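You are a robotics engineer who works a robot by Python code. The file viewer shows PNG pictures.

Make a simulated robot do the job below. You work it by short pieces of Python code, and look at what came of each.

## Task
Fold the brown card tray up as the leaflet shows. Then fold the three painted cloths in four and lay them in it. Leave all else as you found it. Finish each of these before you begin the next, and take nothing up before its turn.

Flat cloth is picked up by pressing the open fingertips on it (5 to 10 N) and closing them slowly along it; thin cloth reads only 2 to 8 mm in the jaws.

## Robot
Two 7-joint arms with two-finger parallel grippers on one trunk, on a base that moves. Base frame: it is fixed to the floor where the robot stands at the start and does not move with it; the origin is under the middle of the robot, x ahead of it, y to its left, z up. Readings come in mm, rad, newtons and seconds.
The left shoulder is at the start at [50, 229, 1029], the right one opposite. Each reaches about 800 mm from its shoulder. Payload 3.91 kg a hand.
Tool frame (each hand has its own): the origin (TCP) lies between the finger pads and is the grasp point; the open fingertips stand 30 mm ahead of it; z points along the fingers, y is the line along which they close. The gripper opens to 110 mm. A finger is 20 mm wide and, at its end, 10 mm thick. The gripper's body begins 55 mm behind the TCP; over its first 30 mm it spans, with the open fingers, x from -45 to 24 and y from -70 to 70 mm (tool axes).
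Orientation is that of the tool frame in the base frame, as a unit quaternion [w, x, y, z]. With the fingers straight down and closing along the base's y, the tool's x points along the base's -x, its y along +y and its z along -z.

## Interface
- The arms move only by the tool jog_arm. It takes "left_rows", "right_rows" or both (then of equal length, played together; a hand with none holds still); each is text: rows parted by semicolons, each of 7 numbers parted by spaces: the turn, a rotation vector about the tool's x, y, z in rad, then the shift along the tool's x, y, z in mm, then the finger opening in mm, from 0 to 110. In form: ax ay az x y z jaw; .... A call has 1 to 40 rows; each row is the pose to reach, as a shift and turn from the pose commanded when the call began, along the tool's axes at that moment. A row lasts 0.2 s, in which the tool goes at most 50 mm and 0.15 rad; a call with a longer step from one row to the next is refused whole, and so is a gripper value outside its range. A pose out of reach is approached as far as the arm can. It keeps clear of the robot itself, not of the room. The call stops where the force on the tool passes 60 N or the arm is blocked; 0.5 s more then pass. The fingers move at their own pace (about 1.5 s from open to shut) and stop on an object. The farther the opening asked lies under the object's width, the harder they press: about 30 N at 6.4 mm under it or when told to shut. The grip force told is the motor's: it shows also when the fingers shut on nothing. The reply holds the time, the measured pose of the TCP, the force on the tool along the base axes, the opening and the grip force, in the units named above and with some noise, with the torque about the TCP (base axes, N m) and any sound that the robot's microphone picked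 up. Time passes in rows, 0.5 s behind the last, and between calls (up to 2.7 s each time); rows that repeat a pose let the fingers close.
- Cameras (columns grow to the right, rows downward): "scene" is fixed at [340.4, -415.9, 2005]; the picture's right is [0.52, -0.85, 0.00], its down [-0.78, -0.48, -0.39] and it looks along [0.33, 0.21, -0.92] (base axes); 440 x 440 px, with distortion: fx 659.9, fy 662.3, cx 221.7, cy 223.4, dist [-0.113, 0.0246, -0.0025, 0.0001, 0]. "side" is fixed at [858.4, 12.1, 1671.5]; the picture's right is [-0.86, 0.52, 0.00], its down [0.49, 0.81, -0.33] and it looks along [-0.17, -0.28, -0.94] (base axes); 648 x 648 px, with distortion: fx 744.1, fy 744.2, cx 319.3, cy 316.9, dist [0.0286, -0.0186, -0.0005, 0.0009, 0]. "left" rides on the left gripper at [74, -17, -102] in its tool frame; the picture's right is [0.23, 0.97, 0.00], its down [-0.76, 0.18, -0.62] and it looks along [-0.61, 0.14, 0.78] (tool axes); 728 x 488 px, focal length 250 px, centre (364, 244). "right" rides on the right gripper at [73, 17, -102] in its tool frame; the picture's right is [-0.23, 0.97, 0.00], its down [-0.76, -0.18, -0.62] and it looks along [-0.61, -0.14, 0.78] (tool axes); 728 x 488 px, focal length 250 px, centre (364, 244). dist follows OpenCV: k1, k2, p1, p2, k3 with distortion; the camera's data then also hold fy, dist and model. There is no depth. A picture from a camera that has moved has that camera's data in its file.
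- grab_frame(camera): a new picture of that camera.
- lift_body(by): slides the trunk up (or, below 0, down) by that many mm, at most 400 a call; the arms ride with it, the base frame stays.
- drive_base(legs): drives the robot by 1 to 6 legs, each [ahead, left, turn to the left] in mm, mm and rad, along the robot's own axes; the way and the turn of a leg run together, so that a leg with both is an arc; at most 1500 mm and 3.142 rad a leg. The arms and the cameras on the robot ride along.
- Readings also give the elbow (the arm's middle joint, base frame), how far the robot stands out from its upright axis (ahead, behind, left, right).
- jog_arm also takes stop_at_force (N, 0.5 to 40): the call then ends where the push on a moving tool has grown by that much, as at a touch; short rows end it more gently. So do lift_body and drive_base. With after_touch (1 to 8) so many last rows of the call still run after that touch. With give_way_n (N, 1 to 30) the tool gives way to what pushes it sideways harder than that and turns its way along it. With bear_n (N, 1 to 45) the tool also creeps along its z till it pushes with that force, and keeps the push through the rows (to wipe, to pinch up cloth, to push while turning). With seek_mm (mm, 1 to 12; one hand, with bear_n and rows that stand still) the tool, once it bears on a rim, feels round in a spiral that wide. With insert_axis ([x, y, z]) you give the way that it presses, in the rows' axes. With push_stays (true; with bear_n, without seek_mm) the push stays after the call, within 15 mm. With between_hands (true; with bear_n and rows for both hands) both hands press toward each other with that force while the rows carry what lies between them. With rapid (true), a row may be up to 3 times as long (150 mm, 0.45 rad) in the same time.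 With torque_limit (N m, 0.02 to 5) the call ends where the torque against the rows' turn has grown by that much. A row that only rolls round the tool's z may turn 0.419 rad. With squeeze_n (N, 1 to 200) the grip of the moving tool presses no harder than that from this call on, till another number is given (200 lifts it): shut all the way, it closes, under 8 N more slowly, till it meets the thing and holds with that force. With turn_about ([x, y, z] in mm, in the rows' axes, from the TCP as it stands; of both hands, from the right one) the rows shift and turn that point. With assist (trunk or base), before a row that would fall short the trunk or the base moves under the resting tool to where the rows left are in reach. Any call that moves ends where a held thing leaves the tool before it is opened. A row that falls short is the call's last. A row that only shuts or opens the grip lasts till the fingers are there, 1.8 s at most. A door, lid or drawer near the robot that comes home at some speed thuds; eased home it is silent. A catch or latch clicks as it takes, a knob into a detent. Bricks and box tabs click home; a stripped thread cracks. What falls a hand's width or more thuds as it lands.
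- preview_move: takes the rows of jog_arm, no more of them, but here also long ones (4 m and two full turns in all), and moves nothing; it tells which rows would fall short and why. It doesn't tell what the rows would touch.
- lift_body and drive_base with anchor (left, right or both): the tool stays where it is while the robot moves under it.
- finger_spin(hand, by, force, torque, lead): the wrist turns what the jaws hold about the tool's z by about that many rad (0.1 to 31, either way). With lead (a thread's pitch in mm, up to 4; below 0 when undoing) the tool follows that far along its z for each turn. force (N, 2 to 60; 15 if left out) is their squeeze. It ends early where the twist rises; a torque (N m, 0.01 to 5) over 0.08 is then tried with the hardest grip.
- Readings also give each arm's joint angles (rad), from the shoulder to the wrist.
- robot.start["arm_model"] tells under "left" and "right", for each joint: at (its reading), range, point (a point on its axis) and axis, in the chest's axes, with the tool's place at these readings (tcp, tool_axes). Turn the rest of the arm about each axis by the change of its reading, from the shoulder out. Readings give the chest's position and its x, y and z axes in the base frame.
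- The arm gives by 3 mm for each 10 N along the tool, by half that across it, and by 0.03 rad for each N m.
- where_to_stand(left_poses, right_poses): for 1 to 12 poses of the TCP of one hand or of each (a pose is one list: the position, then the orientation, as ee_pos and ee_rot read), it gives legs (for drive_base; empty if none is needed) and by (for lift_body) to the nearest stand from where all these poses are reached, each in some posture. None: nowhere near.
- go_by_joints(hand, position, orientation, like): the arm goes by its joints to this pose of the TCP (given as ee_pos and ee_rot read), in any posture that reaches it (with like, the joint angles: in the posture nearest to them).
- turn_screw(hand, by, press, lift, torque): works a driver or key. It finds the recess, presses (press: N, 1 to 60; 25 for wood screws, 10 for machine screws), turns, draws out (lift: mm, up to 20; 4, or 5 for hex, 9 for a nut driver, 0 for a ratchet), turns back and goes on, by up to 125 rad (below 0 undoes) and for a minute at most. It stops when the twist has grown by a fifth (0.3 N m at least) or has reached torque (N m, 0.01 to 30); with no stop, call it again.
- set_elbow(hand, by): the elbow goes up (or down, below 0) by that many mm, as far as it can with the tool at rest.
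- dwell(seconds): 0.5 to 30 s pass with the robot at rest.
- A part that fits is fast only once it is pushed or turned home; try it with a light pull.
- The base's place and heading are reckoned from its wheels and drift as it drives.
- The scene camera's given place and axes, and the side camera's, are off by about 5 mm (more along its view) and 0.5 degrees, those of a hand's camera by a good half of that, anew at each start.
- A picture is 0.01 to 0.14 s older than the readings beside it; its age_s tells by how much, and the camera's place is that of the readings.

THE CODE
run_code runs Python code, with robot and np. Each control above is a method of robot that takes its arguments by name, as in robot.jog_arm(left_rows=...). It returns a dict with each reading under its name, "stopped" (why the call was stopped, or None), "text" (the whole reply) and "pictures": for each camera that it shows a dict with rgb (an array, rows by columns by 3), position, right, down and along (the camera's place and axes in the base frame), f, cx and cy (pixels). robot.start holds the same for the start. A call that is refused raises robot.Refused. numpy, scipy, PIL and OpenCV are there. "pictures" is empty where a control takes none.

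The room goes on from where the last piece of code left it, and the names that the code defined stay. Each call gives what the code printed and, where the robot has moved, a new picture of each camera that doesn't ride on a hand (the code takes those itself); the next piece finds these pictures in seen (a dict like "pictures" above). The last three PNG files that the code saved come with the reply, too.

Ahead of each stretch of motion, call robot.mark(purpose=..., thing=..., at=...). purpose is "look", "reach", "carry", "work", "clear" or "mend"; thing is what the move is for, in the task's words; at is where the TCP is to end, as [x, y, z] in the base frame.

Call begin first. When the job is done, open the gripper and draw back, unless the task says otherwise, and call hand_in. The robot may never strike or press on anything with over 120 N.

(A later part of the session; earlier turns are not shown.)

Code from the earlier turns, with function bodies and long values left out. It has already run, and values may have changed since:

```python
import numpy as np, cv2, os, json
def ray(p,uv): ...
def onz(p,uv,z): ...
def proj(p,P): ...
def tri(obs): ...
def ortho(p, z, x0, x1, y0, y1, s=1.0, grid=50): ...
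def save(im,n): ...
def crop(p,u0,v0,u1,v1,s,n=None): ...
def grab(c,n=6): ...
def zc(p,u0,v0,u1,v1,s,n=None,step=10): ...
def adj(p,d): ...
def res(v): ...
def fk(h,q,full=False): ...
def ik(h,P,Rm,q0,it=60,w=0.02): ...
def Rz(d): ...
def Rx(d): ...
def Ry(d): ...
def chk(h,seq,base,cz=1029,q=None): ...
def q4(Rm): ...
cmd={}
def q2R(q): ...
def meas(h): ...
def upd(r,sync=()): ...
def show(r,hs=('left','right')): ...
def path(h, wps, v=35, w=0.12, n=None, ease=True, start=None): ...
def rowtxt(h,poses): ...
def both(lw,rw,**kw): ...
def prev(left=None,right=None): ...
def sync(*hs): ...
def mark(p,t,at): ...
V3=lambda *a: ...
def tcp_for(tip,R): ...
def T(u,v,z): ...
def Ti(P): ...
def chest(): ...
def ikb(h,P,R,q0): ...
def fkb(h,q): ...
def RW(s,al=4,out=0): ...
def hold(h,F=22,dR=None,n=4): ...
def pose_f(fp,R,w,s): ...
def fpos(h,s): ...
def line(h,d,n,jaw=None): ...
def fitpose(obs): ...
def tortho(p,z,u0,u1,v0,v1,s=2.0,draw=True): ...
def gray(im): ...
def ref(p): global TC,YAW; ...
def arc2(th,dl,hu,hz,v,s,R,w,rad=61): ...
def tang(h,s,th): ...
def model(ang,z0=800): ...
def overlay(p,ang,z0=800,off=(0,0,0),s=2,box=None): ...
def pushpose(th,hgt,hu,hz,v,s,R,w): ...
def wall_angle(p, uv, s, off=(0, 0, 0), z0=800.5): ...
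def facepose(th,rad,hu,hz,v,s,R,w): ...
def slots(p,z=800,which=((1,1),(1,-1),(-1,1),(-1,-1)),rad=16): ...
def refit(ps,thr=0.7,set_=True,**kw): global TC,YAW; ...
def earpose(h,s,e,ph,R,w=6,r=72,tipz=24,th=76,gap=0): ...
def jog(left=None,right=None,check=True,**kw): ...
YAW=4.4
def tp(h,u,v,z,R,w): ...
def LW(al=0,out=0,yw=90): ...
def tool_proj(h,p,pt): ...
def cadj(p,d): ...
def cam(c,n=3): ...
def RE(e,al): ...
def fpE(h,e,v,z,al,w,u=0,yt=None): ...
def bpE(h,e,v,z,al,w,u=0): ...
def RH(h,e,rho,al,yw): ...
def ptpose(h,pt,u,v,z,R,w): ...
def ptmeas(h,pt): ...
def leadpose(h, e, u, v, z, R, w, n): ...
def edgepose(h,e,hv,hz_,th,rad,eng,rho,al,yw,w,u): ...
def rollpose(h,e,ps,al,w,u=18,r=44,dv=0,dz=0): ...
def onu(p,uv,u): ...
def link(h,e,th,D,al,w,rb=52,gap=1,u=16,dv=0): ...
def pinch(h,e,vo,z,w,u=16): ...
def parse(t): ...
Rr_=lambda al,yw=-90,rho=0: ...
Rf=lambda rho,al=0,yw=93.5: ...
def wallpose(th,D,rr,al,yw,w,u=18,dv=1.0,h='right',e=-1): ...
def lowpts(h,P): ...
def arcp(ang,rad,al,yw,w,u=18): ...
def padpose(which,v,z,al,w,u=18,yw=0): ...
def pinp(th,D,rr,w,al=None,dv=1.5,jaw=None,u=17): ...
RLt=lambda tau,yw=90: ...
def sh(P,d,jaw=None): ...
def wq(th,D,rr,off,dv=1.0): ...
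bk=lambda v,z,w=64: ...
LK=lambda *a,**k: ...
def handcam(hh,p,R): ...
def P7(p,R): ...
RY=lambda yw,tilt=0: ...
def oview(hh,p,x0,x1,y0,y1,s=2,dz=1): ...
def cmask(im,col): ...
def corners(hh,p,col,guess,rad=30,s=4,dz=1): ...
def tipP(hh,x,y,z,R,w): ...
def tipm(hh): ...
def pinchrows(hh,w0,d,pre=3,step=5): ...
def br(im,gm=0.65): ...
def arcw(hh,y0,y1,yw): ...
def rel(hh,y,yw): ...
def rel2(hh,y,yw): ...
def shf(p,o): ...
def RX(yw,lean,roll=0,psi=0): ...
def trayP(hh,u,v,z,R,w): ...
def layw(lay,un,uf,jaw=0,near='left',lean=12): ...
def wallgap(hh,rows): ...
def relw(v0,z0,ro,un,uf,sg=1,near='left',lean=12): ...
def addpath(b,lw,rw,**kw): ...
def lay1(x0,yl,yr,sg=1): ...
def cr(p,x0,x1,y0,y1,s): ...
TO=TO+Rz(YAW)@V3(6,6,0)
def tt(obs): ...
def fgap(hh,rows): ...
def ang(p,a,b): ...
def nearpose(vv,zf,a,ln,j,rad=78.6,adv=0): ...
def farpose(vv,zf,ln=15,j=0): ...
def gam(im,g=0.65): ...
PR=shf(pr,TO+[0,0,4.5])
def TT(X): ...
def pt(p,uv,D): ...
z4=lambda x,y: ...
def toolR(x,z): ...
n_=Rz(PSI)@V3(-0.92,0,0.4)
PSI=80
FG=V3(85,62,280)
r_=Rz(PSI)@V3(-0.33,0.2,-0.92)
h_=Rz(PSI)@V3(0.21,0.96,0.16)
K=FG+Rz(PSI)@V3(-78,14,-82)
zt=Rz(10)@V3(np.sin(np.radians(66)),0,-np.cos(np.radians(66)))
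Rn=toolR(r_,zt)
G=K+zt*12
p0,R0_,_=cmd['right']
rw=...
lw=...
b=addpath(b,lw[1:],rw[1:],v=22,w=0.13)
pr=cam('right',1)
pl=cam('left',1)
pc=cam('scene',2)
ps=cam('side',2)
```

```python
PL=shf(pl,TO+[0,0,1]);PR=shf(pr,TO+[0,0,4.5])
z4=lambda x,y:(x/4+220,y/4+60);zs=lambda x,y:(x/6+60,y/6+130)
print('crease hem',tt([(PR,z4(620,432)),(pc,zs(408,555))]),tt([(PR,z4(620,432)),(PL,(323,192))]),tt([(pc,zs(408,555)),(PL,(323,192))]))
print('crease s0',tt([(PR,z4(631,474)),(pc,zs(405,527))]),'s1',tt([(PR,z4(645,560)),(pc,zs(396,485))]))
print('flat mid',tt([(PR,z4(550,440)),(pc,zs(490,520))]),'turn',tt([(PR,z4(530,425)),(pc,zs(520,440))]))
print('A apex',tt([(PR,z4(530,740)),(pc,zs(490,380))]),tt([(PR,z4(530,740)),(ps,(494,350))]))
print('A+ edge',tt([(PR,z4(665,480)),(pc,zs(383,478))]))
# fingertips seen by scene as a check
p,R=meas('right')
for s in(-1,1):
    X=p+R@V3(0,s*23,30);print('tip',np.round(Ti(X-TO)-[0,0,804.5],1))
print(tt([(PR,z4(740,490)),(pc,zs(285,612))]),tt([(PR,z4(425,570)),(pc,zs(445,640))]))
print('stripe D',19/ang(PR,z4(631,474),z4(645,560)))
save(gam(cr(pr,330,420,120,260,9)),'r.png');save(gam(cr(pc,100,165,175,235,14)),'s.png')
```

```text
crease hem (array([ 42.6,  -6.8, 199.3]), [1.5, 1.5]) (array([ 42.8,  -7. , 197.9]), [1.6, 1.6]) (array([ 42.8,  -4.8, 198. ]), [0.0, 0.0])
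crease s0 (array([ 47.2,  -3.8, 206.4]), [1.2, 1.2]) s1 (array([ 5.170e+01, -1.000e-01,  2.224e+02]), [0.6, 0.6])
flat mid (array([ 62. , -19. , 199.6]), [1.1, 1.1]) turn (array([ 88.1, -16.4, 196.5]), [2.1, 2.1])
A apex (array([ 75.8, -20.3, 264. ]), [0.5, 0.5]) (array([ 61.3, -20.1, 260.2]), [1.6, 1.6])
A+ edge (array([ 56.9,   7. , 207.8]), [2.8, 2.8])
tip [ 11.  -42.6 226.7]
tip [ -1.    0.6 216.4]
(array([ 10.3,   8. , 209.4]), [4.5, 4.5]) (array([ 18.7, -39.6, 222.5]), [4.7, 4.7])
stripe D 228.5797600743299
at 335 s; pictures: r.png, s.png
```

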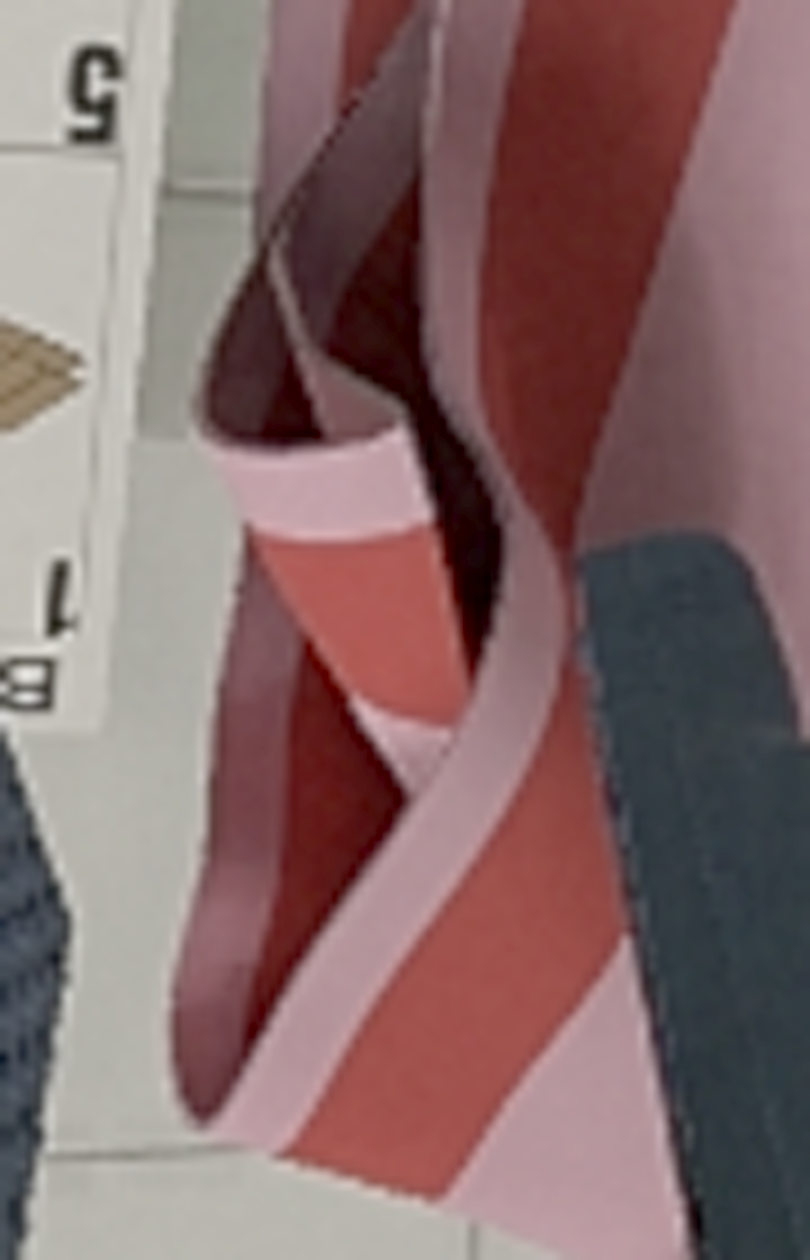

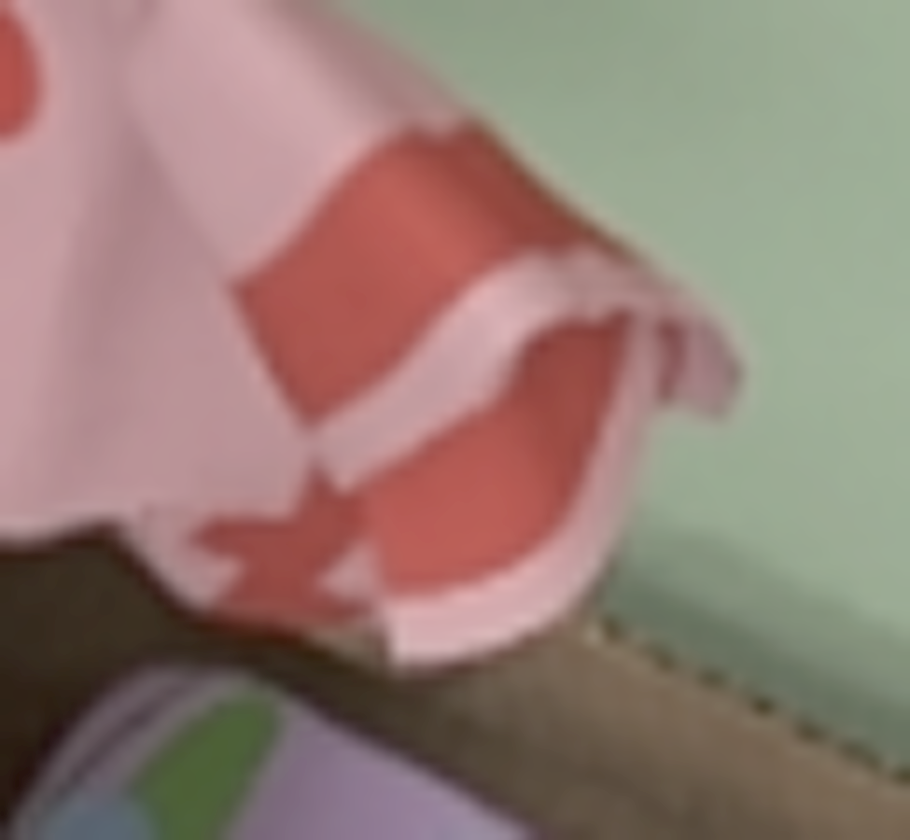

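```python
K=V3(42.7,-6.5,198.8);r_=V3(-0.34,-0.25,-0.91)
zt=Rz(-16)@V3(np.sin(np.radians(72)),0,-np.cos(np.radians(72)));Rn=toolR(r_,zt);Rt=Rz(-YAW)@Rn
G=K+Rt@V3(-4,-4.5,14)
print(np.round(G,1),np.round(Rt,2))
rw=[trayP('right',*(G-zt*55),Rn,28),trayP('right',*(G-zt*26),Rn,23)]
rows=path('right',rw,v=22,w=0.12)
print(robot.preview_move(right_rows=rowtxt('right',rows+[trayP('right',*G,Rn,23)]))['text'][:300])
mark('mend','pink cloth',trayP('right',*G,Rn,23)[0])
r=jog(right=rows)
PRa=PR
pr=cam('right',1);pc=cam('scene',2);PR=shf(pr,TO+[0,0,4.5])
save(gam(cr(pr,290,440,110,280,6)),'r.png');save(gam(cr(pc,90,175,175,255,11)),'s.png')
```

```text
[ 56.3 -13.4 199.5] [[-0.37  0.16  0.91]
 [-0.24  0.93 -0.26]
 [-0.9  -0.32 -0.31]]
every row is in reach
t=336.7 stop=None ["right joints allow a turn about the tool's z of: [4.363, -1.92]", 'stops so far: 1, the hardest at 68 N']
  right p=[584.3, -39.3, 1021.5] F=[-0.4, 0.4, 1.3] T=[0.09, 0.16, -0.05] w=23.4 g=0.0 q=[2.38, -0.02, -1.95, 2.11, -2.0, 1.67, -1.17]
at 337 s; pictures: scene, side, r.png, s.png
```

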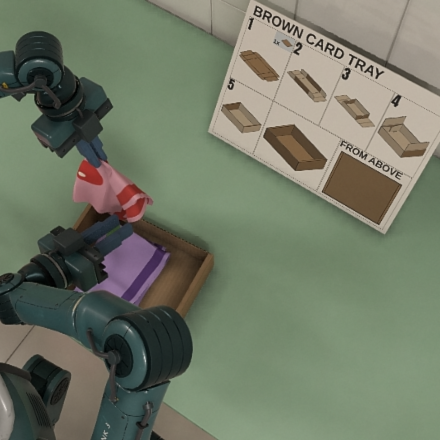

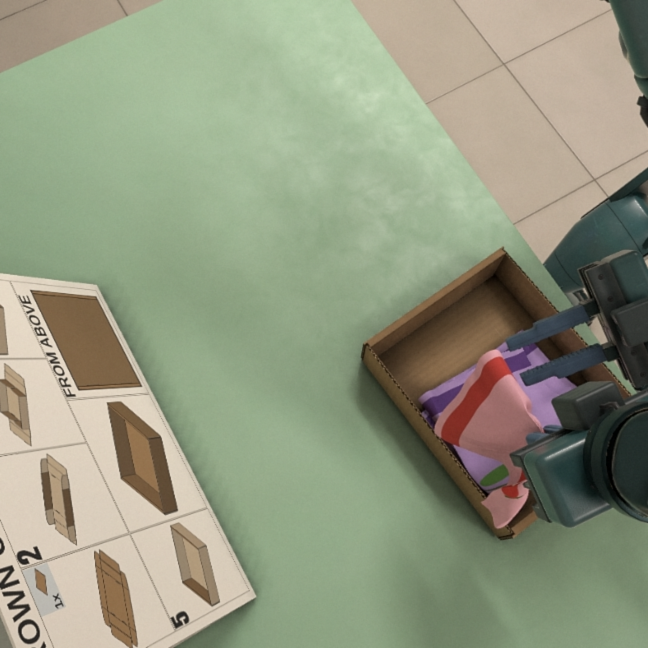

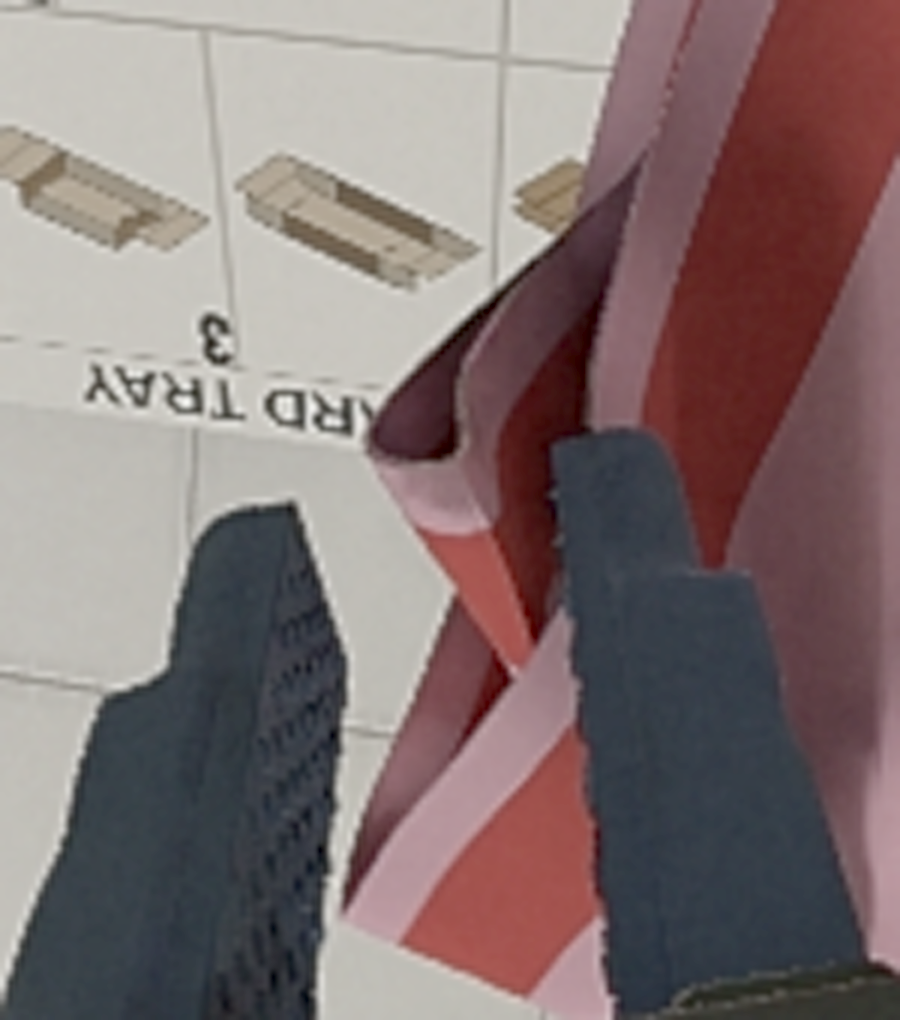

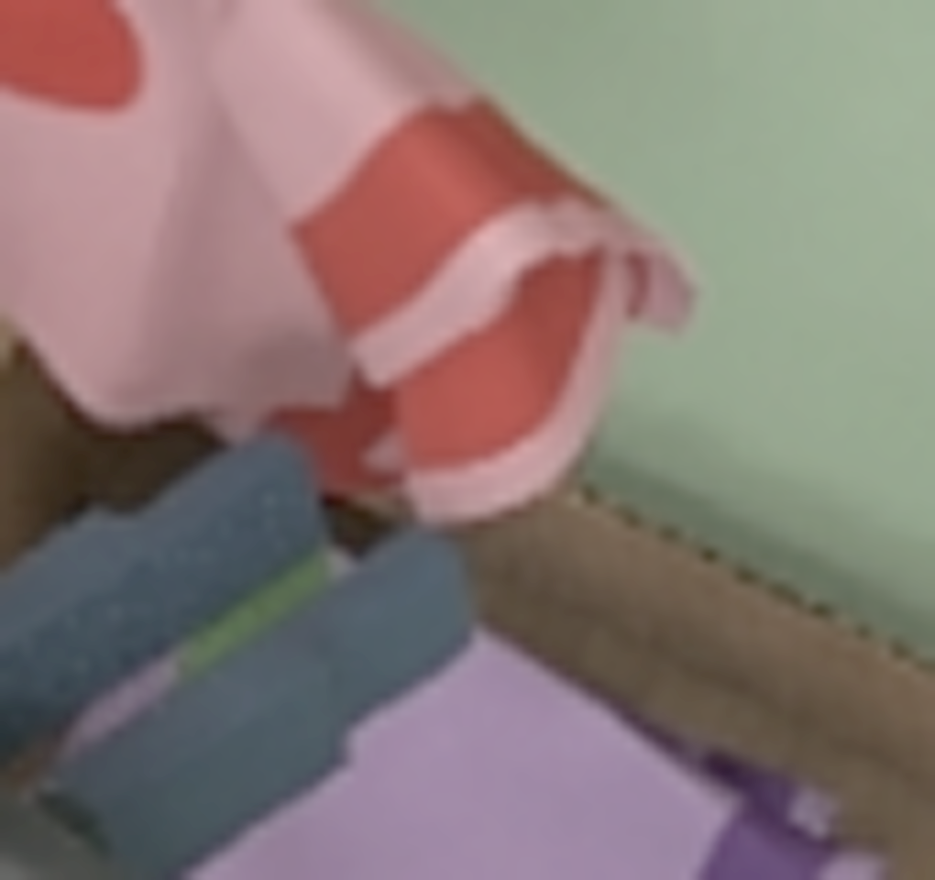

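```python
z6=lambda x,y:(x/6+290,y/6+110);z11=lambda x,y:(x/11+90,y/11+175)
p,R=meas('right')
def intool(q): return np.round(R.T@(T(q[0],q[1],0)+TO+[0,0,804.5+q[2]]-p),1)
for nm,o in(('hem',[(PR,z6(458,456)),(pc,z11(420,520))]),('hem2',[(PR,z6(458,456)),(PRa,z4(620,432))]),('s1',[(PR,z6(520,662)),(pc,z11(395,400))]),('A+edge',[(PR,z6(565,615)),(pc,z11(378,385))]),('apex',[(PR,z6(345,912)),(PRa,z4(530,740))])):
    q,res=tt(o);print(nm,q,res,intool(q))
# where the pad corners fall in the picture
for uv,yy in((z6(555,442),11.7),(z6(295,503),-11.7),(z6(345,655),-11.7)):
    c,d=ray(pr,uv);c=R.T@(c-p);d=R.T@d;t=(30-c[2])/d[2];print(np.round(c+t*d,1))
```

```text
hem [ 42.4  -7.6 198.9] [2.3, 2.3] [ 4.6  3.1 42.2]
hem2 [ 40.2  -9.1 198.4] [0.7, 0.7] [ 6.2  1.5 40.7]
s1 [ 50.9  -0.9 221. ] [1.4, 1.4] [-20.    3.8  41.4]
A+edge [ 53.4   3.7 215.8] [2.1, 2.1] [-17.4  10.2  44. ]
apex [ 60.  -22.1 259.7] [0.2, 0.2] [-53.1 -26.8  43.4]
[11.3 11.6 30. ]
[ 10.7 -13.5  30. ]
[ -6.8 -13.4  30. ]
at 337 s; pictures: none, as the robot has not moved
```

```python
p0,R0_,_=cmd['right']
pg=p0+R0_@V3(-1.5,-2.5,26)
rows=path('right',[(pg,R0_,23)],v=10)+[(pg,R0_,12),(pg,R0_,0),(pg,R0_,0)]
mark('mend','pink cloth',pg)
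r=jog(right=rows)
pr=cam('right',1);pc=cam('scene',2);PR=shf(pr,TO+[0,0,4.5])
save(gam(cr(pr,290,440,110,280,6)),'r.png');save(gam(cr(pc,90,175,175,255,11)),'s.png')
```

```text
t=339.3 stop=None ["right joints allow a turn about the tool's z of: [4.538, -1.92]", 'stops so far: 1, the hardest at 68 N']
  right p=[608.9, -46.6, 1015.0] F=[-0.7, 0.2, 1.0] T=[0.1, 0.09, -0.02] w=2.2 g=29.3 q=[2.36, 0.0, -2.01, 2.08, -2.07, 1.62, -1.2]
at 339 s; pictures: scene, side, r.png, s.png
```

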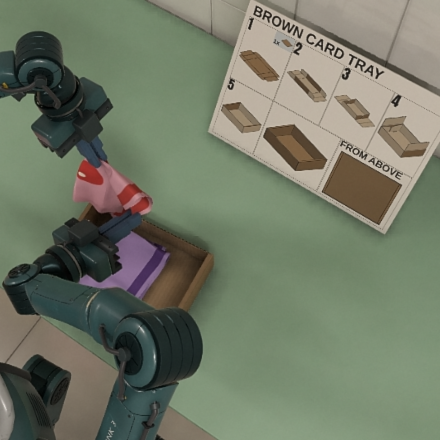

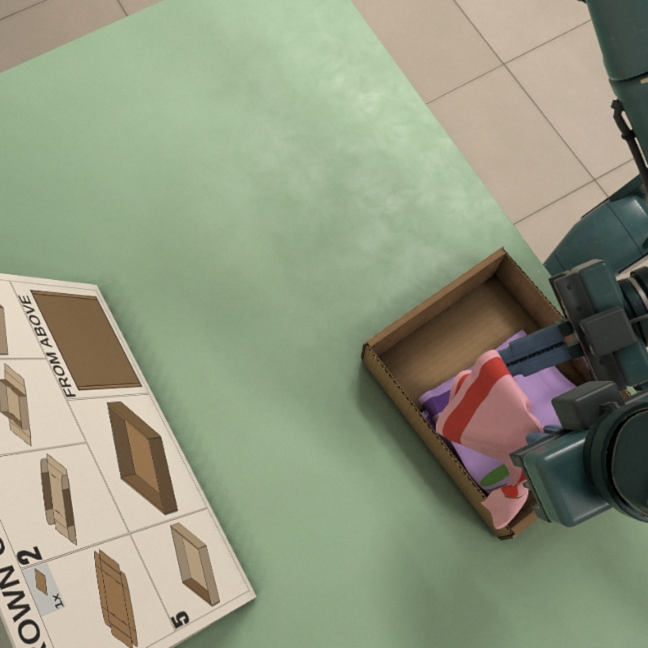

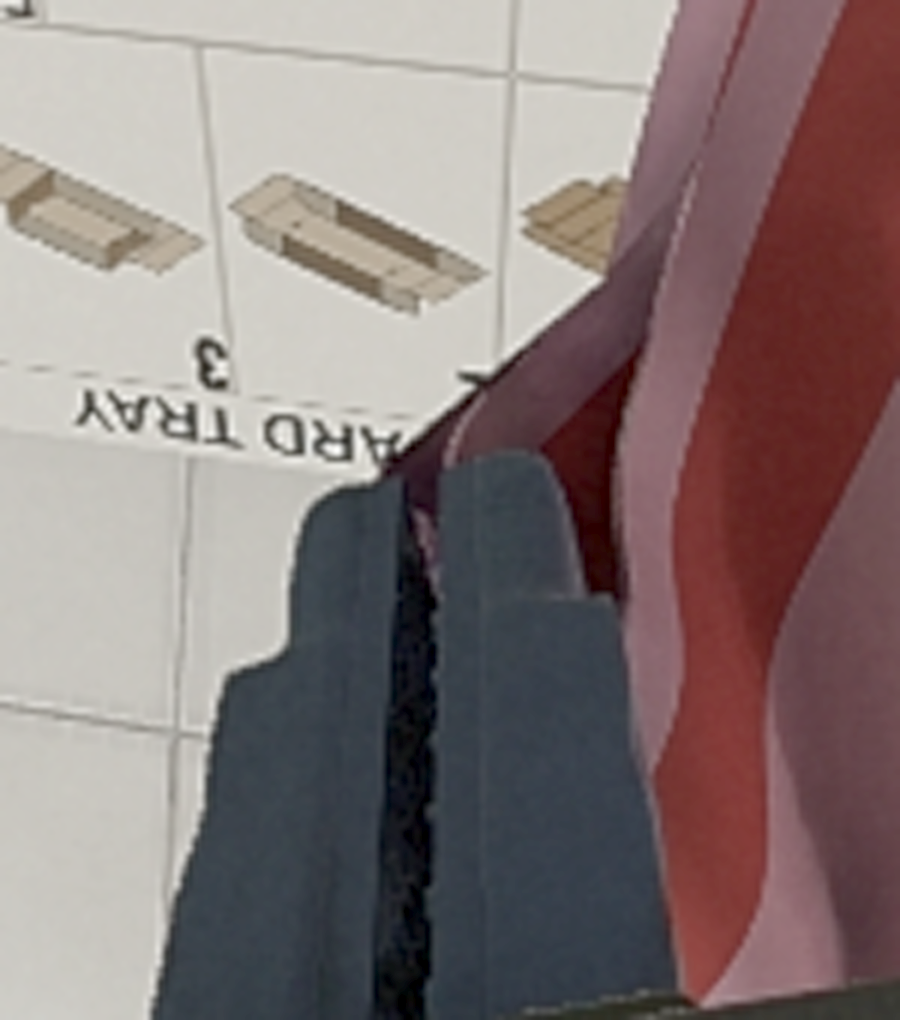

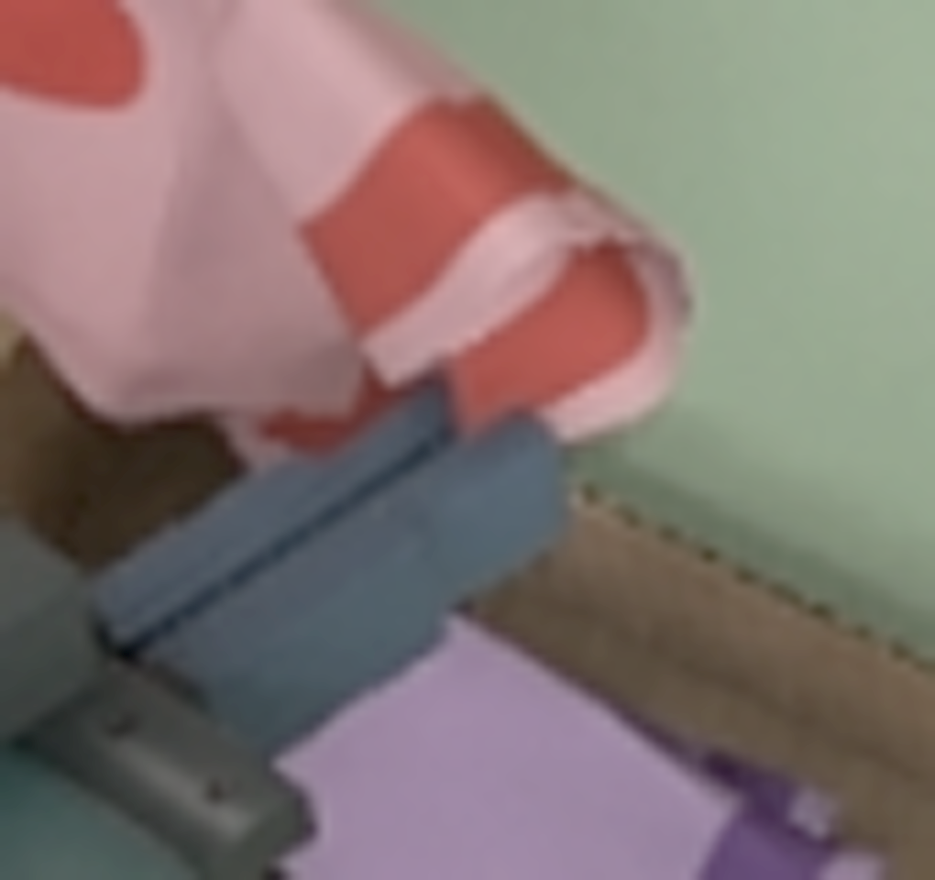

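```python
tn=Ti(cmd['right'][0]+30*cmd['right'][1][:,2]-TO)-[0,0,804.5]
rel=Rz(-80)@(tn-FG);print(np.round(rel,1),np.linalg.norm(rel))
RAD=float(np.linalg.norm(rel));UF=48
lw=[];rw=[]
for psi,fg,d,roll in[(62,(78,62,276),(-0.76,0.10,-0.64),58),(42,(68,63,266),(-0.88,0.02,-0.47),38),(20,(57,65,254),(-0.97,0,-0.24),17),(0,(UF,66,244),(-1,0,-0.03),0)]:
    d=V3(*d);d/=np.linalg.norm(d);n=V3(d[2],0,-d[0]);n/=np.linalg.norm(n)
    z=-(np.cos(np.radians(roll))*n+np.sin(np.radians(roll))*V3(0,1,0))-0.12*d
    Rn=toolR(Rz(psi)@d,Rz(psi)@z)
    lw.append(trayP('left',*fg,RX(180,-15,0,YAW+psi),0));rw.append(trayP('right',*(V3(*fg)+Rz(psi)@d*113),Rn,0))
b=both(lw,rw,v=16,w=0.11)
print(len(b['left']),[round(float(np.linalg.norm((l[0]+30*l[1][:,2])-(r_[0]+30*r_[1][:,2]-[0,0,3.5])))) for l,r_ in zip(b['left'],b['right'])])
mark('mend','pink cloth',rw[-1][0])
r=jog(**b)
```

```text
[-81.2  14.7 -78.4] 113.79542844162285
19 [113, 112, 111, 110, 110, 112, 112, 112, 112, 113, 113, 113, 113, 113, 113, 113, 113, 113, 113]
t=343.7 stop=None ["left joints allow a turn about the tool's z of: [4.014, -2.269]", "right joints allow a turn about the tool's z of: [3.142, -1.396]", 'stops so far: 1, the hardest at 68 N']
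  left p=[629.7, 29.8, 1074.5] F=[-0.6, -0.1, 0.1] T=[0.02, -0.07, 0.05] w=3.2 g=29.9 q=[2.12, 0.25, -1.75, 1.12, -0.84, 1.92, 1.0]
  right p=[504.8, 20.1, 1075.0] F=[0.1, -0.3, -0.1] T=[0.03, -0.01, 0.02] w=2.2 g=30.5 q=[2.37, 0.09, -1.65, 1.6, -0.92, 1.53, -1.73]
at 344 s; pictures: scene, side
```

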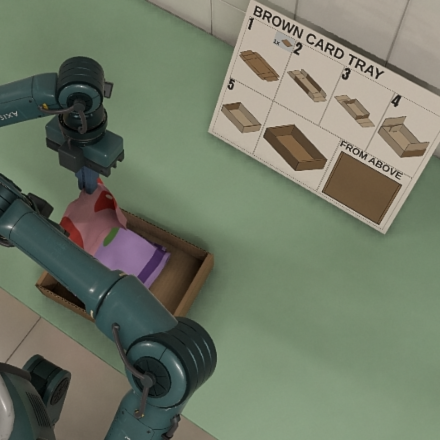

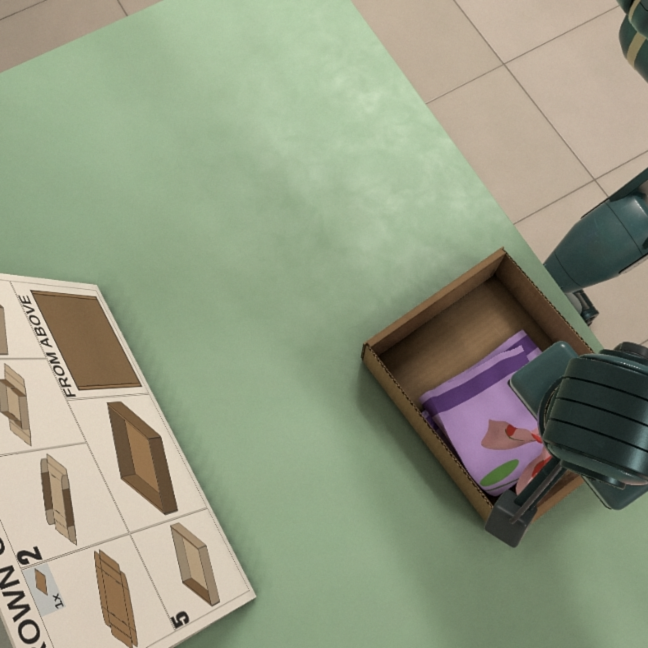

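```python
for i in range(2): pr=cam('right',2)
pr=cam('right',1);pl=cam('left',1);pc=cam('scene',2);ps=cam('side',2)
save(gam(cr(pr,260,480,10,260,4)),'r.png');save(gam(cr(pl,240,480,0,240,4)),'l.png');save(np.hstack([gam(cr(pc,20,160,160,300,6)),gam(cr(ps,440,580,380,520,6))]),'s.png')
```

```text
at 345 s; pictures: r.png, l.png, s.png
```

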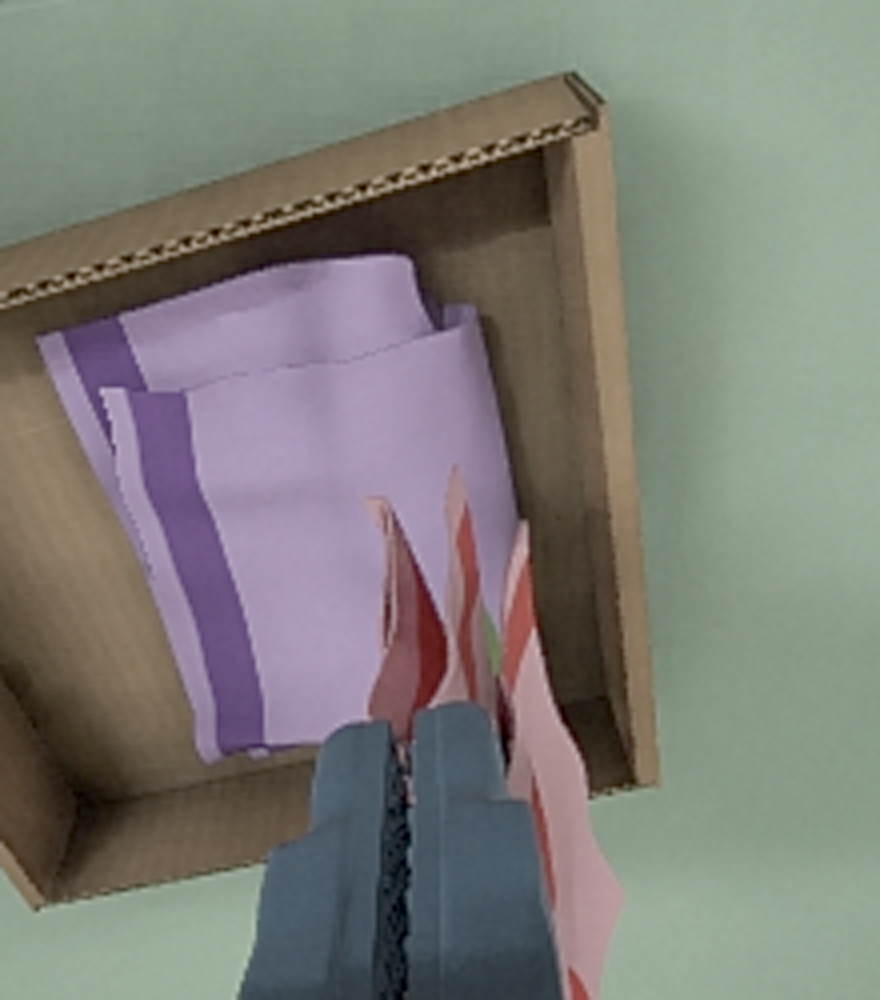

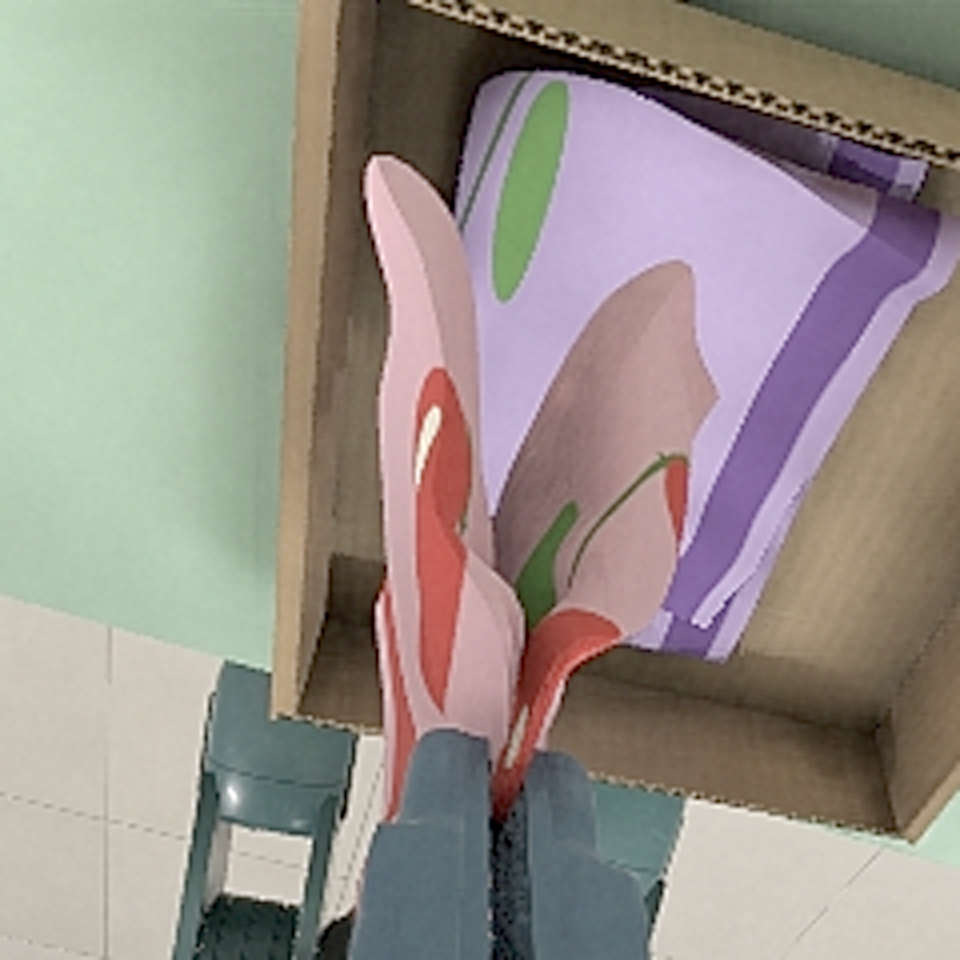

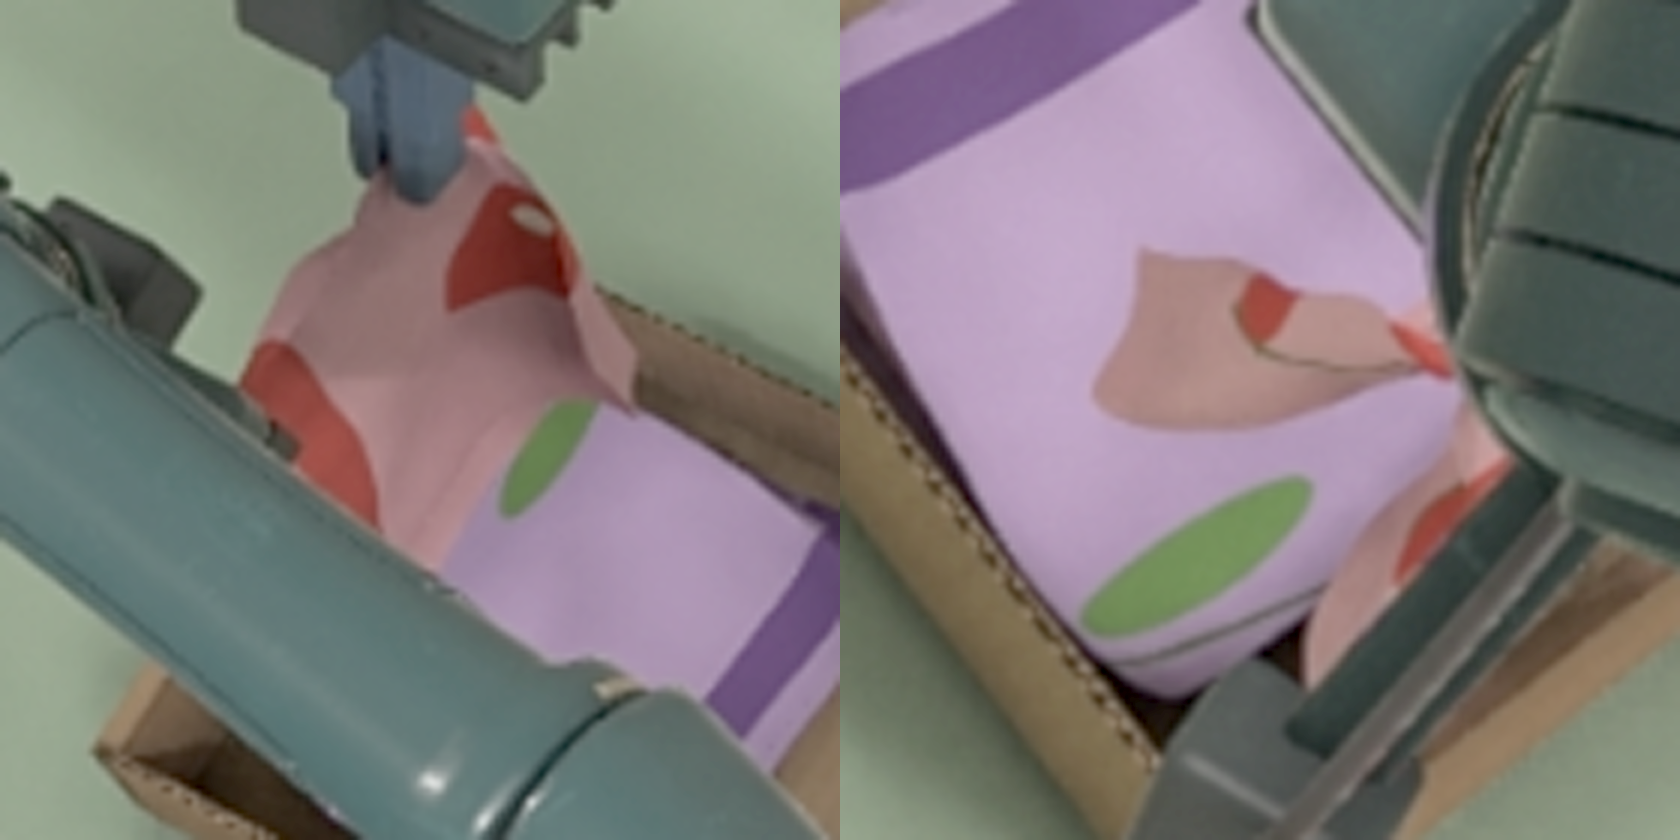

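```python
def lay2(lay,jaw=0):
    return ([trayP('left',48,v,z,RX(180,-15,-ro,YAW),jaw) for v,z,ro in lay],[trayP('right',-64.5,v,z-2,RX(0,7,-ro,YAW),jaw) for v,z,ro in lay])
lw,rw=lay2([(68,205,0),(73,189,0),(89,176,0),(88,166,0),(64,157,-2),(32,142,-4),(0,118,-7)])
b=both(lw,rw,v=16)
l2,r2=lay2([(-40,80,-9),(-70,46,-10),(-87,24,-9)])
bb=addpath({k:list(v) for k,v in b.items()},l2,r2,v=20)
print(len(b['left']),robot.preview_move(left_rows=rowtxt('left',bb['left']),right_rows=rowtxt('right',bb['right']))['text'][:400],[ (wallgap(h,bb[h]),fgap(h,bb[h])) for h in b])
mark('carry','pink cloth',r2[-1][0])
r=jog(**b)
pl=cam('left',1);pr=cam('right',1)
save(gam(cr(pl,200,560,0,260,3.5)),'l.png');save(gam(cr(pr,200,560,40,300,3.5)),'r.png')
```

```text
14 every row is in reach [(np.float64(28.4), np.float64(9.6)), (np.float64(30.7), np.float64(9.2))]
t=347.8 stop=None ["left joints allow a turn about the tool's z of: [4.189, -2.269]", "right joints allow a turn about the tool's z of: [4.538, -1.396]", 'stops so far: 1, the hardest at 68 N']
  left p=[634.6, -40.6, 948.0] F=[-0.8, -0.3, 0.1] T=[0.0, -0.09, 0.02] w=3.2 g=29.9 q=[1.95, 0.05, -1.86, 1.12, -0.94, 1.73, 1.09]
  right p=[511.2, -49.8, 950.1] F=[0.0, -0.1, 0.2] T=[-0.04, 0.01, 0.01] w=2.2 g=30.5 q=[2.21, 0.36, -1.84, 2.04, -1.15, 1.18, -1.64]
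at 348 s; pictures: scene, side, l.png, r.png
```

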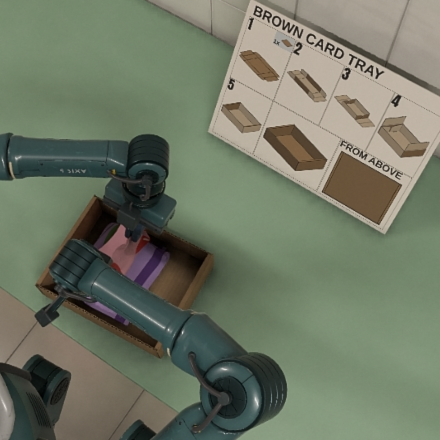

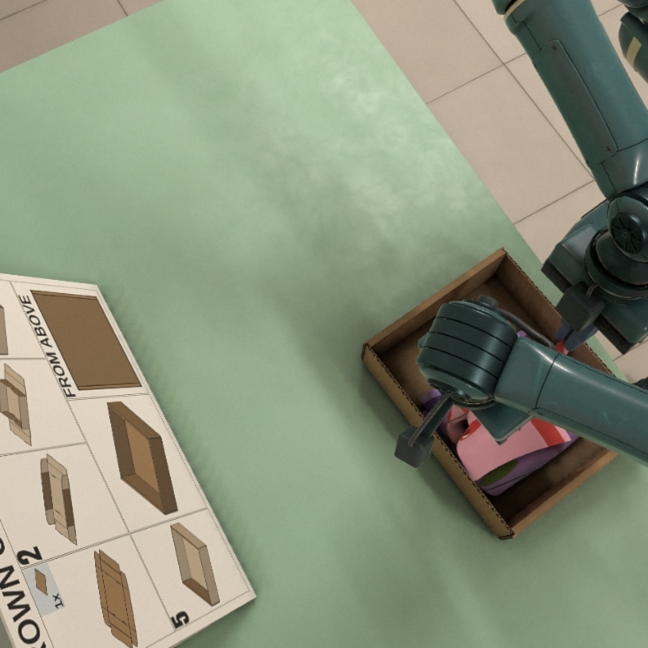

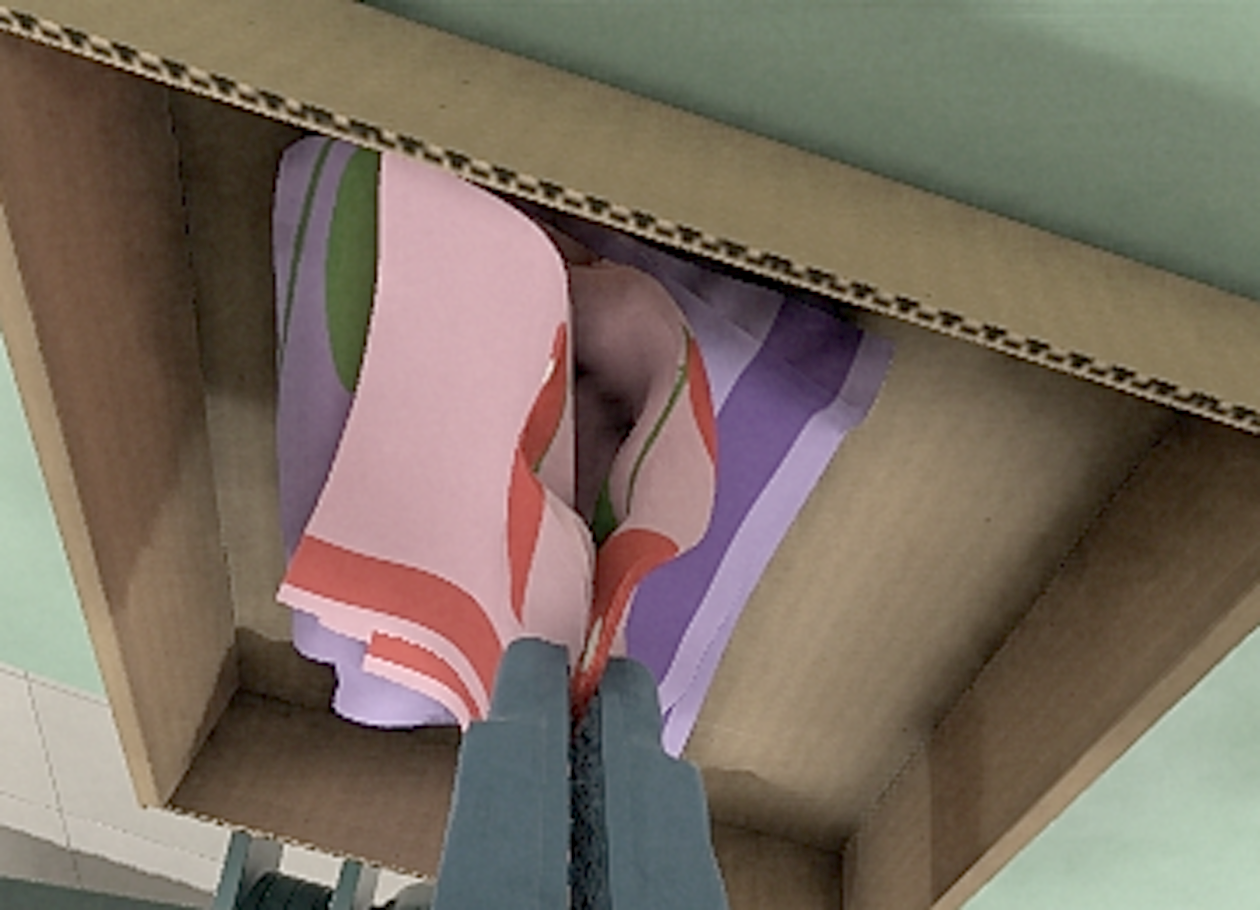

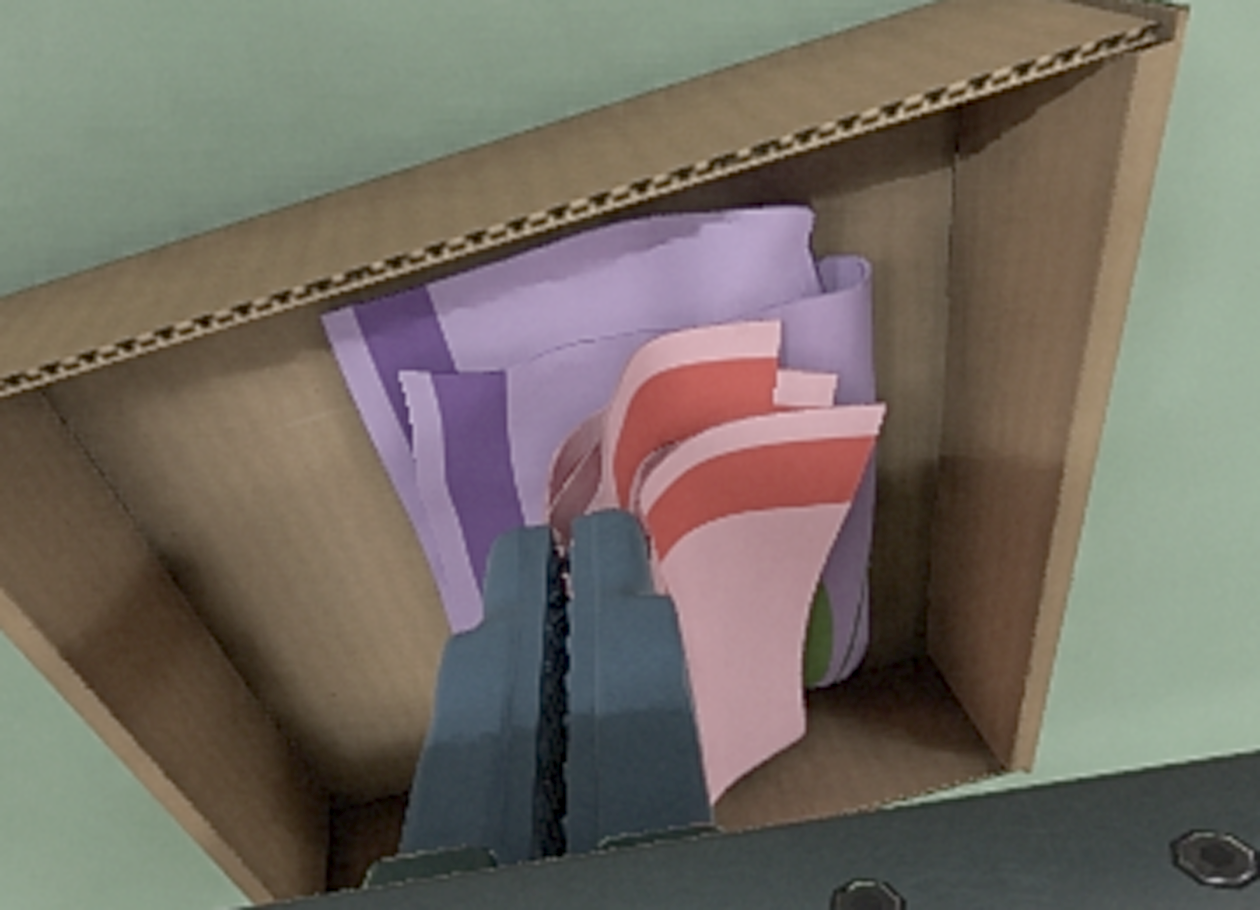

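```python
l2,r2=lay2([(-42,82,-9),(-73,48,-10),(-89,24,-9)])
b=both(l2,r2,v=20)
print([ (wallgap(h,b[h]),fgap(h,b[h])) for h in b])
r=jog(**b)
pl=cam('left',1);pr=cam('right',1)
save(gam(cr(pl,130,490,0,260,3.5)),'l.png');save(gam(cr(pr,260,620,0,280,3.5)),'r.png')
```

```text
[(np.float64(28.4), np.float64(7.6)), (np.float64(30.7), np.float64(7.2))]
t=349.8 stop=None ["left joints allow a turn about the tool's z of: [4.014, -2.094]", "right joints allow a turn about the tool's z of: [4.887, -1.222]", 'stops so far: 1, the hardest at 68 N']
  left p=[641.4, -129.6, 853.4] F=[-1.3, -0.2, 0.4] T=[0.03, -0.13, 0.01] w=3.2 g=29.6 q=[1.73, -0.3, -1.94, 0.71, -1.01, 1.69, 1.03]
  right p=[517.7, -139.7, 855.7] F=[0.3, 0.0, 0.1] T=[-0.03, 0.05, 0.01] w=2.2 g=30.1 q=[2.09, 0.65, -2.08, 2.26, -1.46, 1.01, -1.69]
at 350 s; pictures: scene, side, l.png, r.png
```

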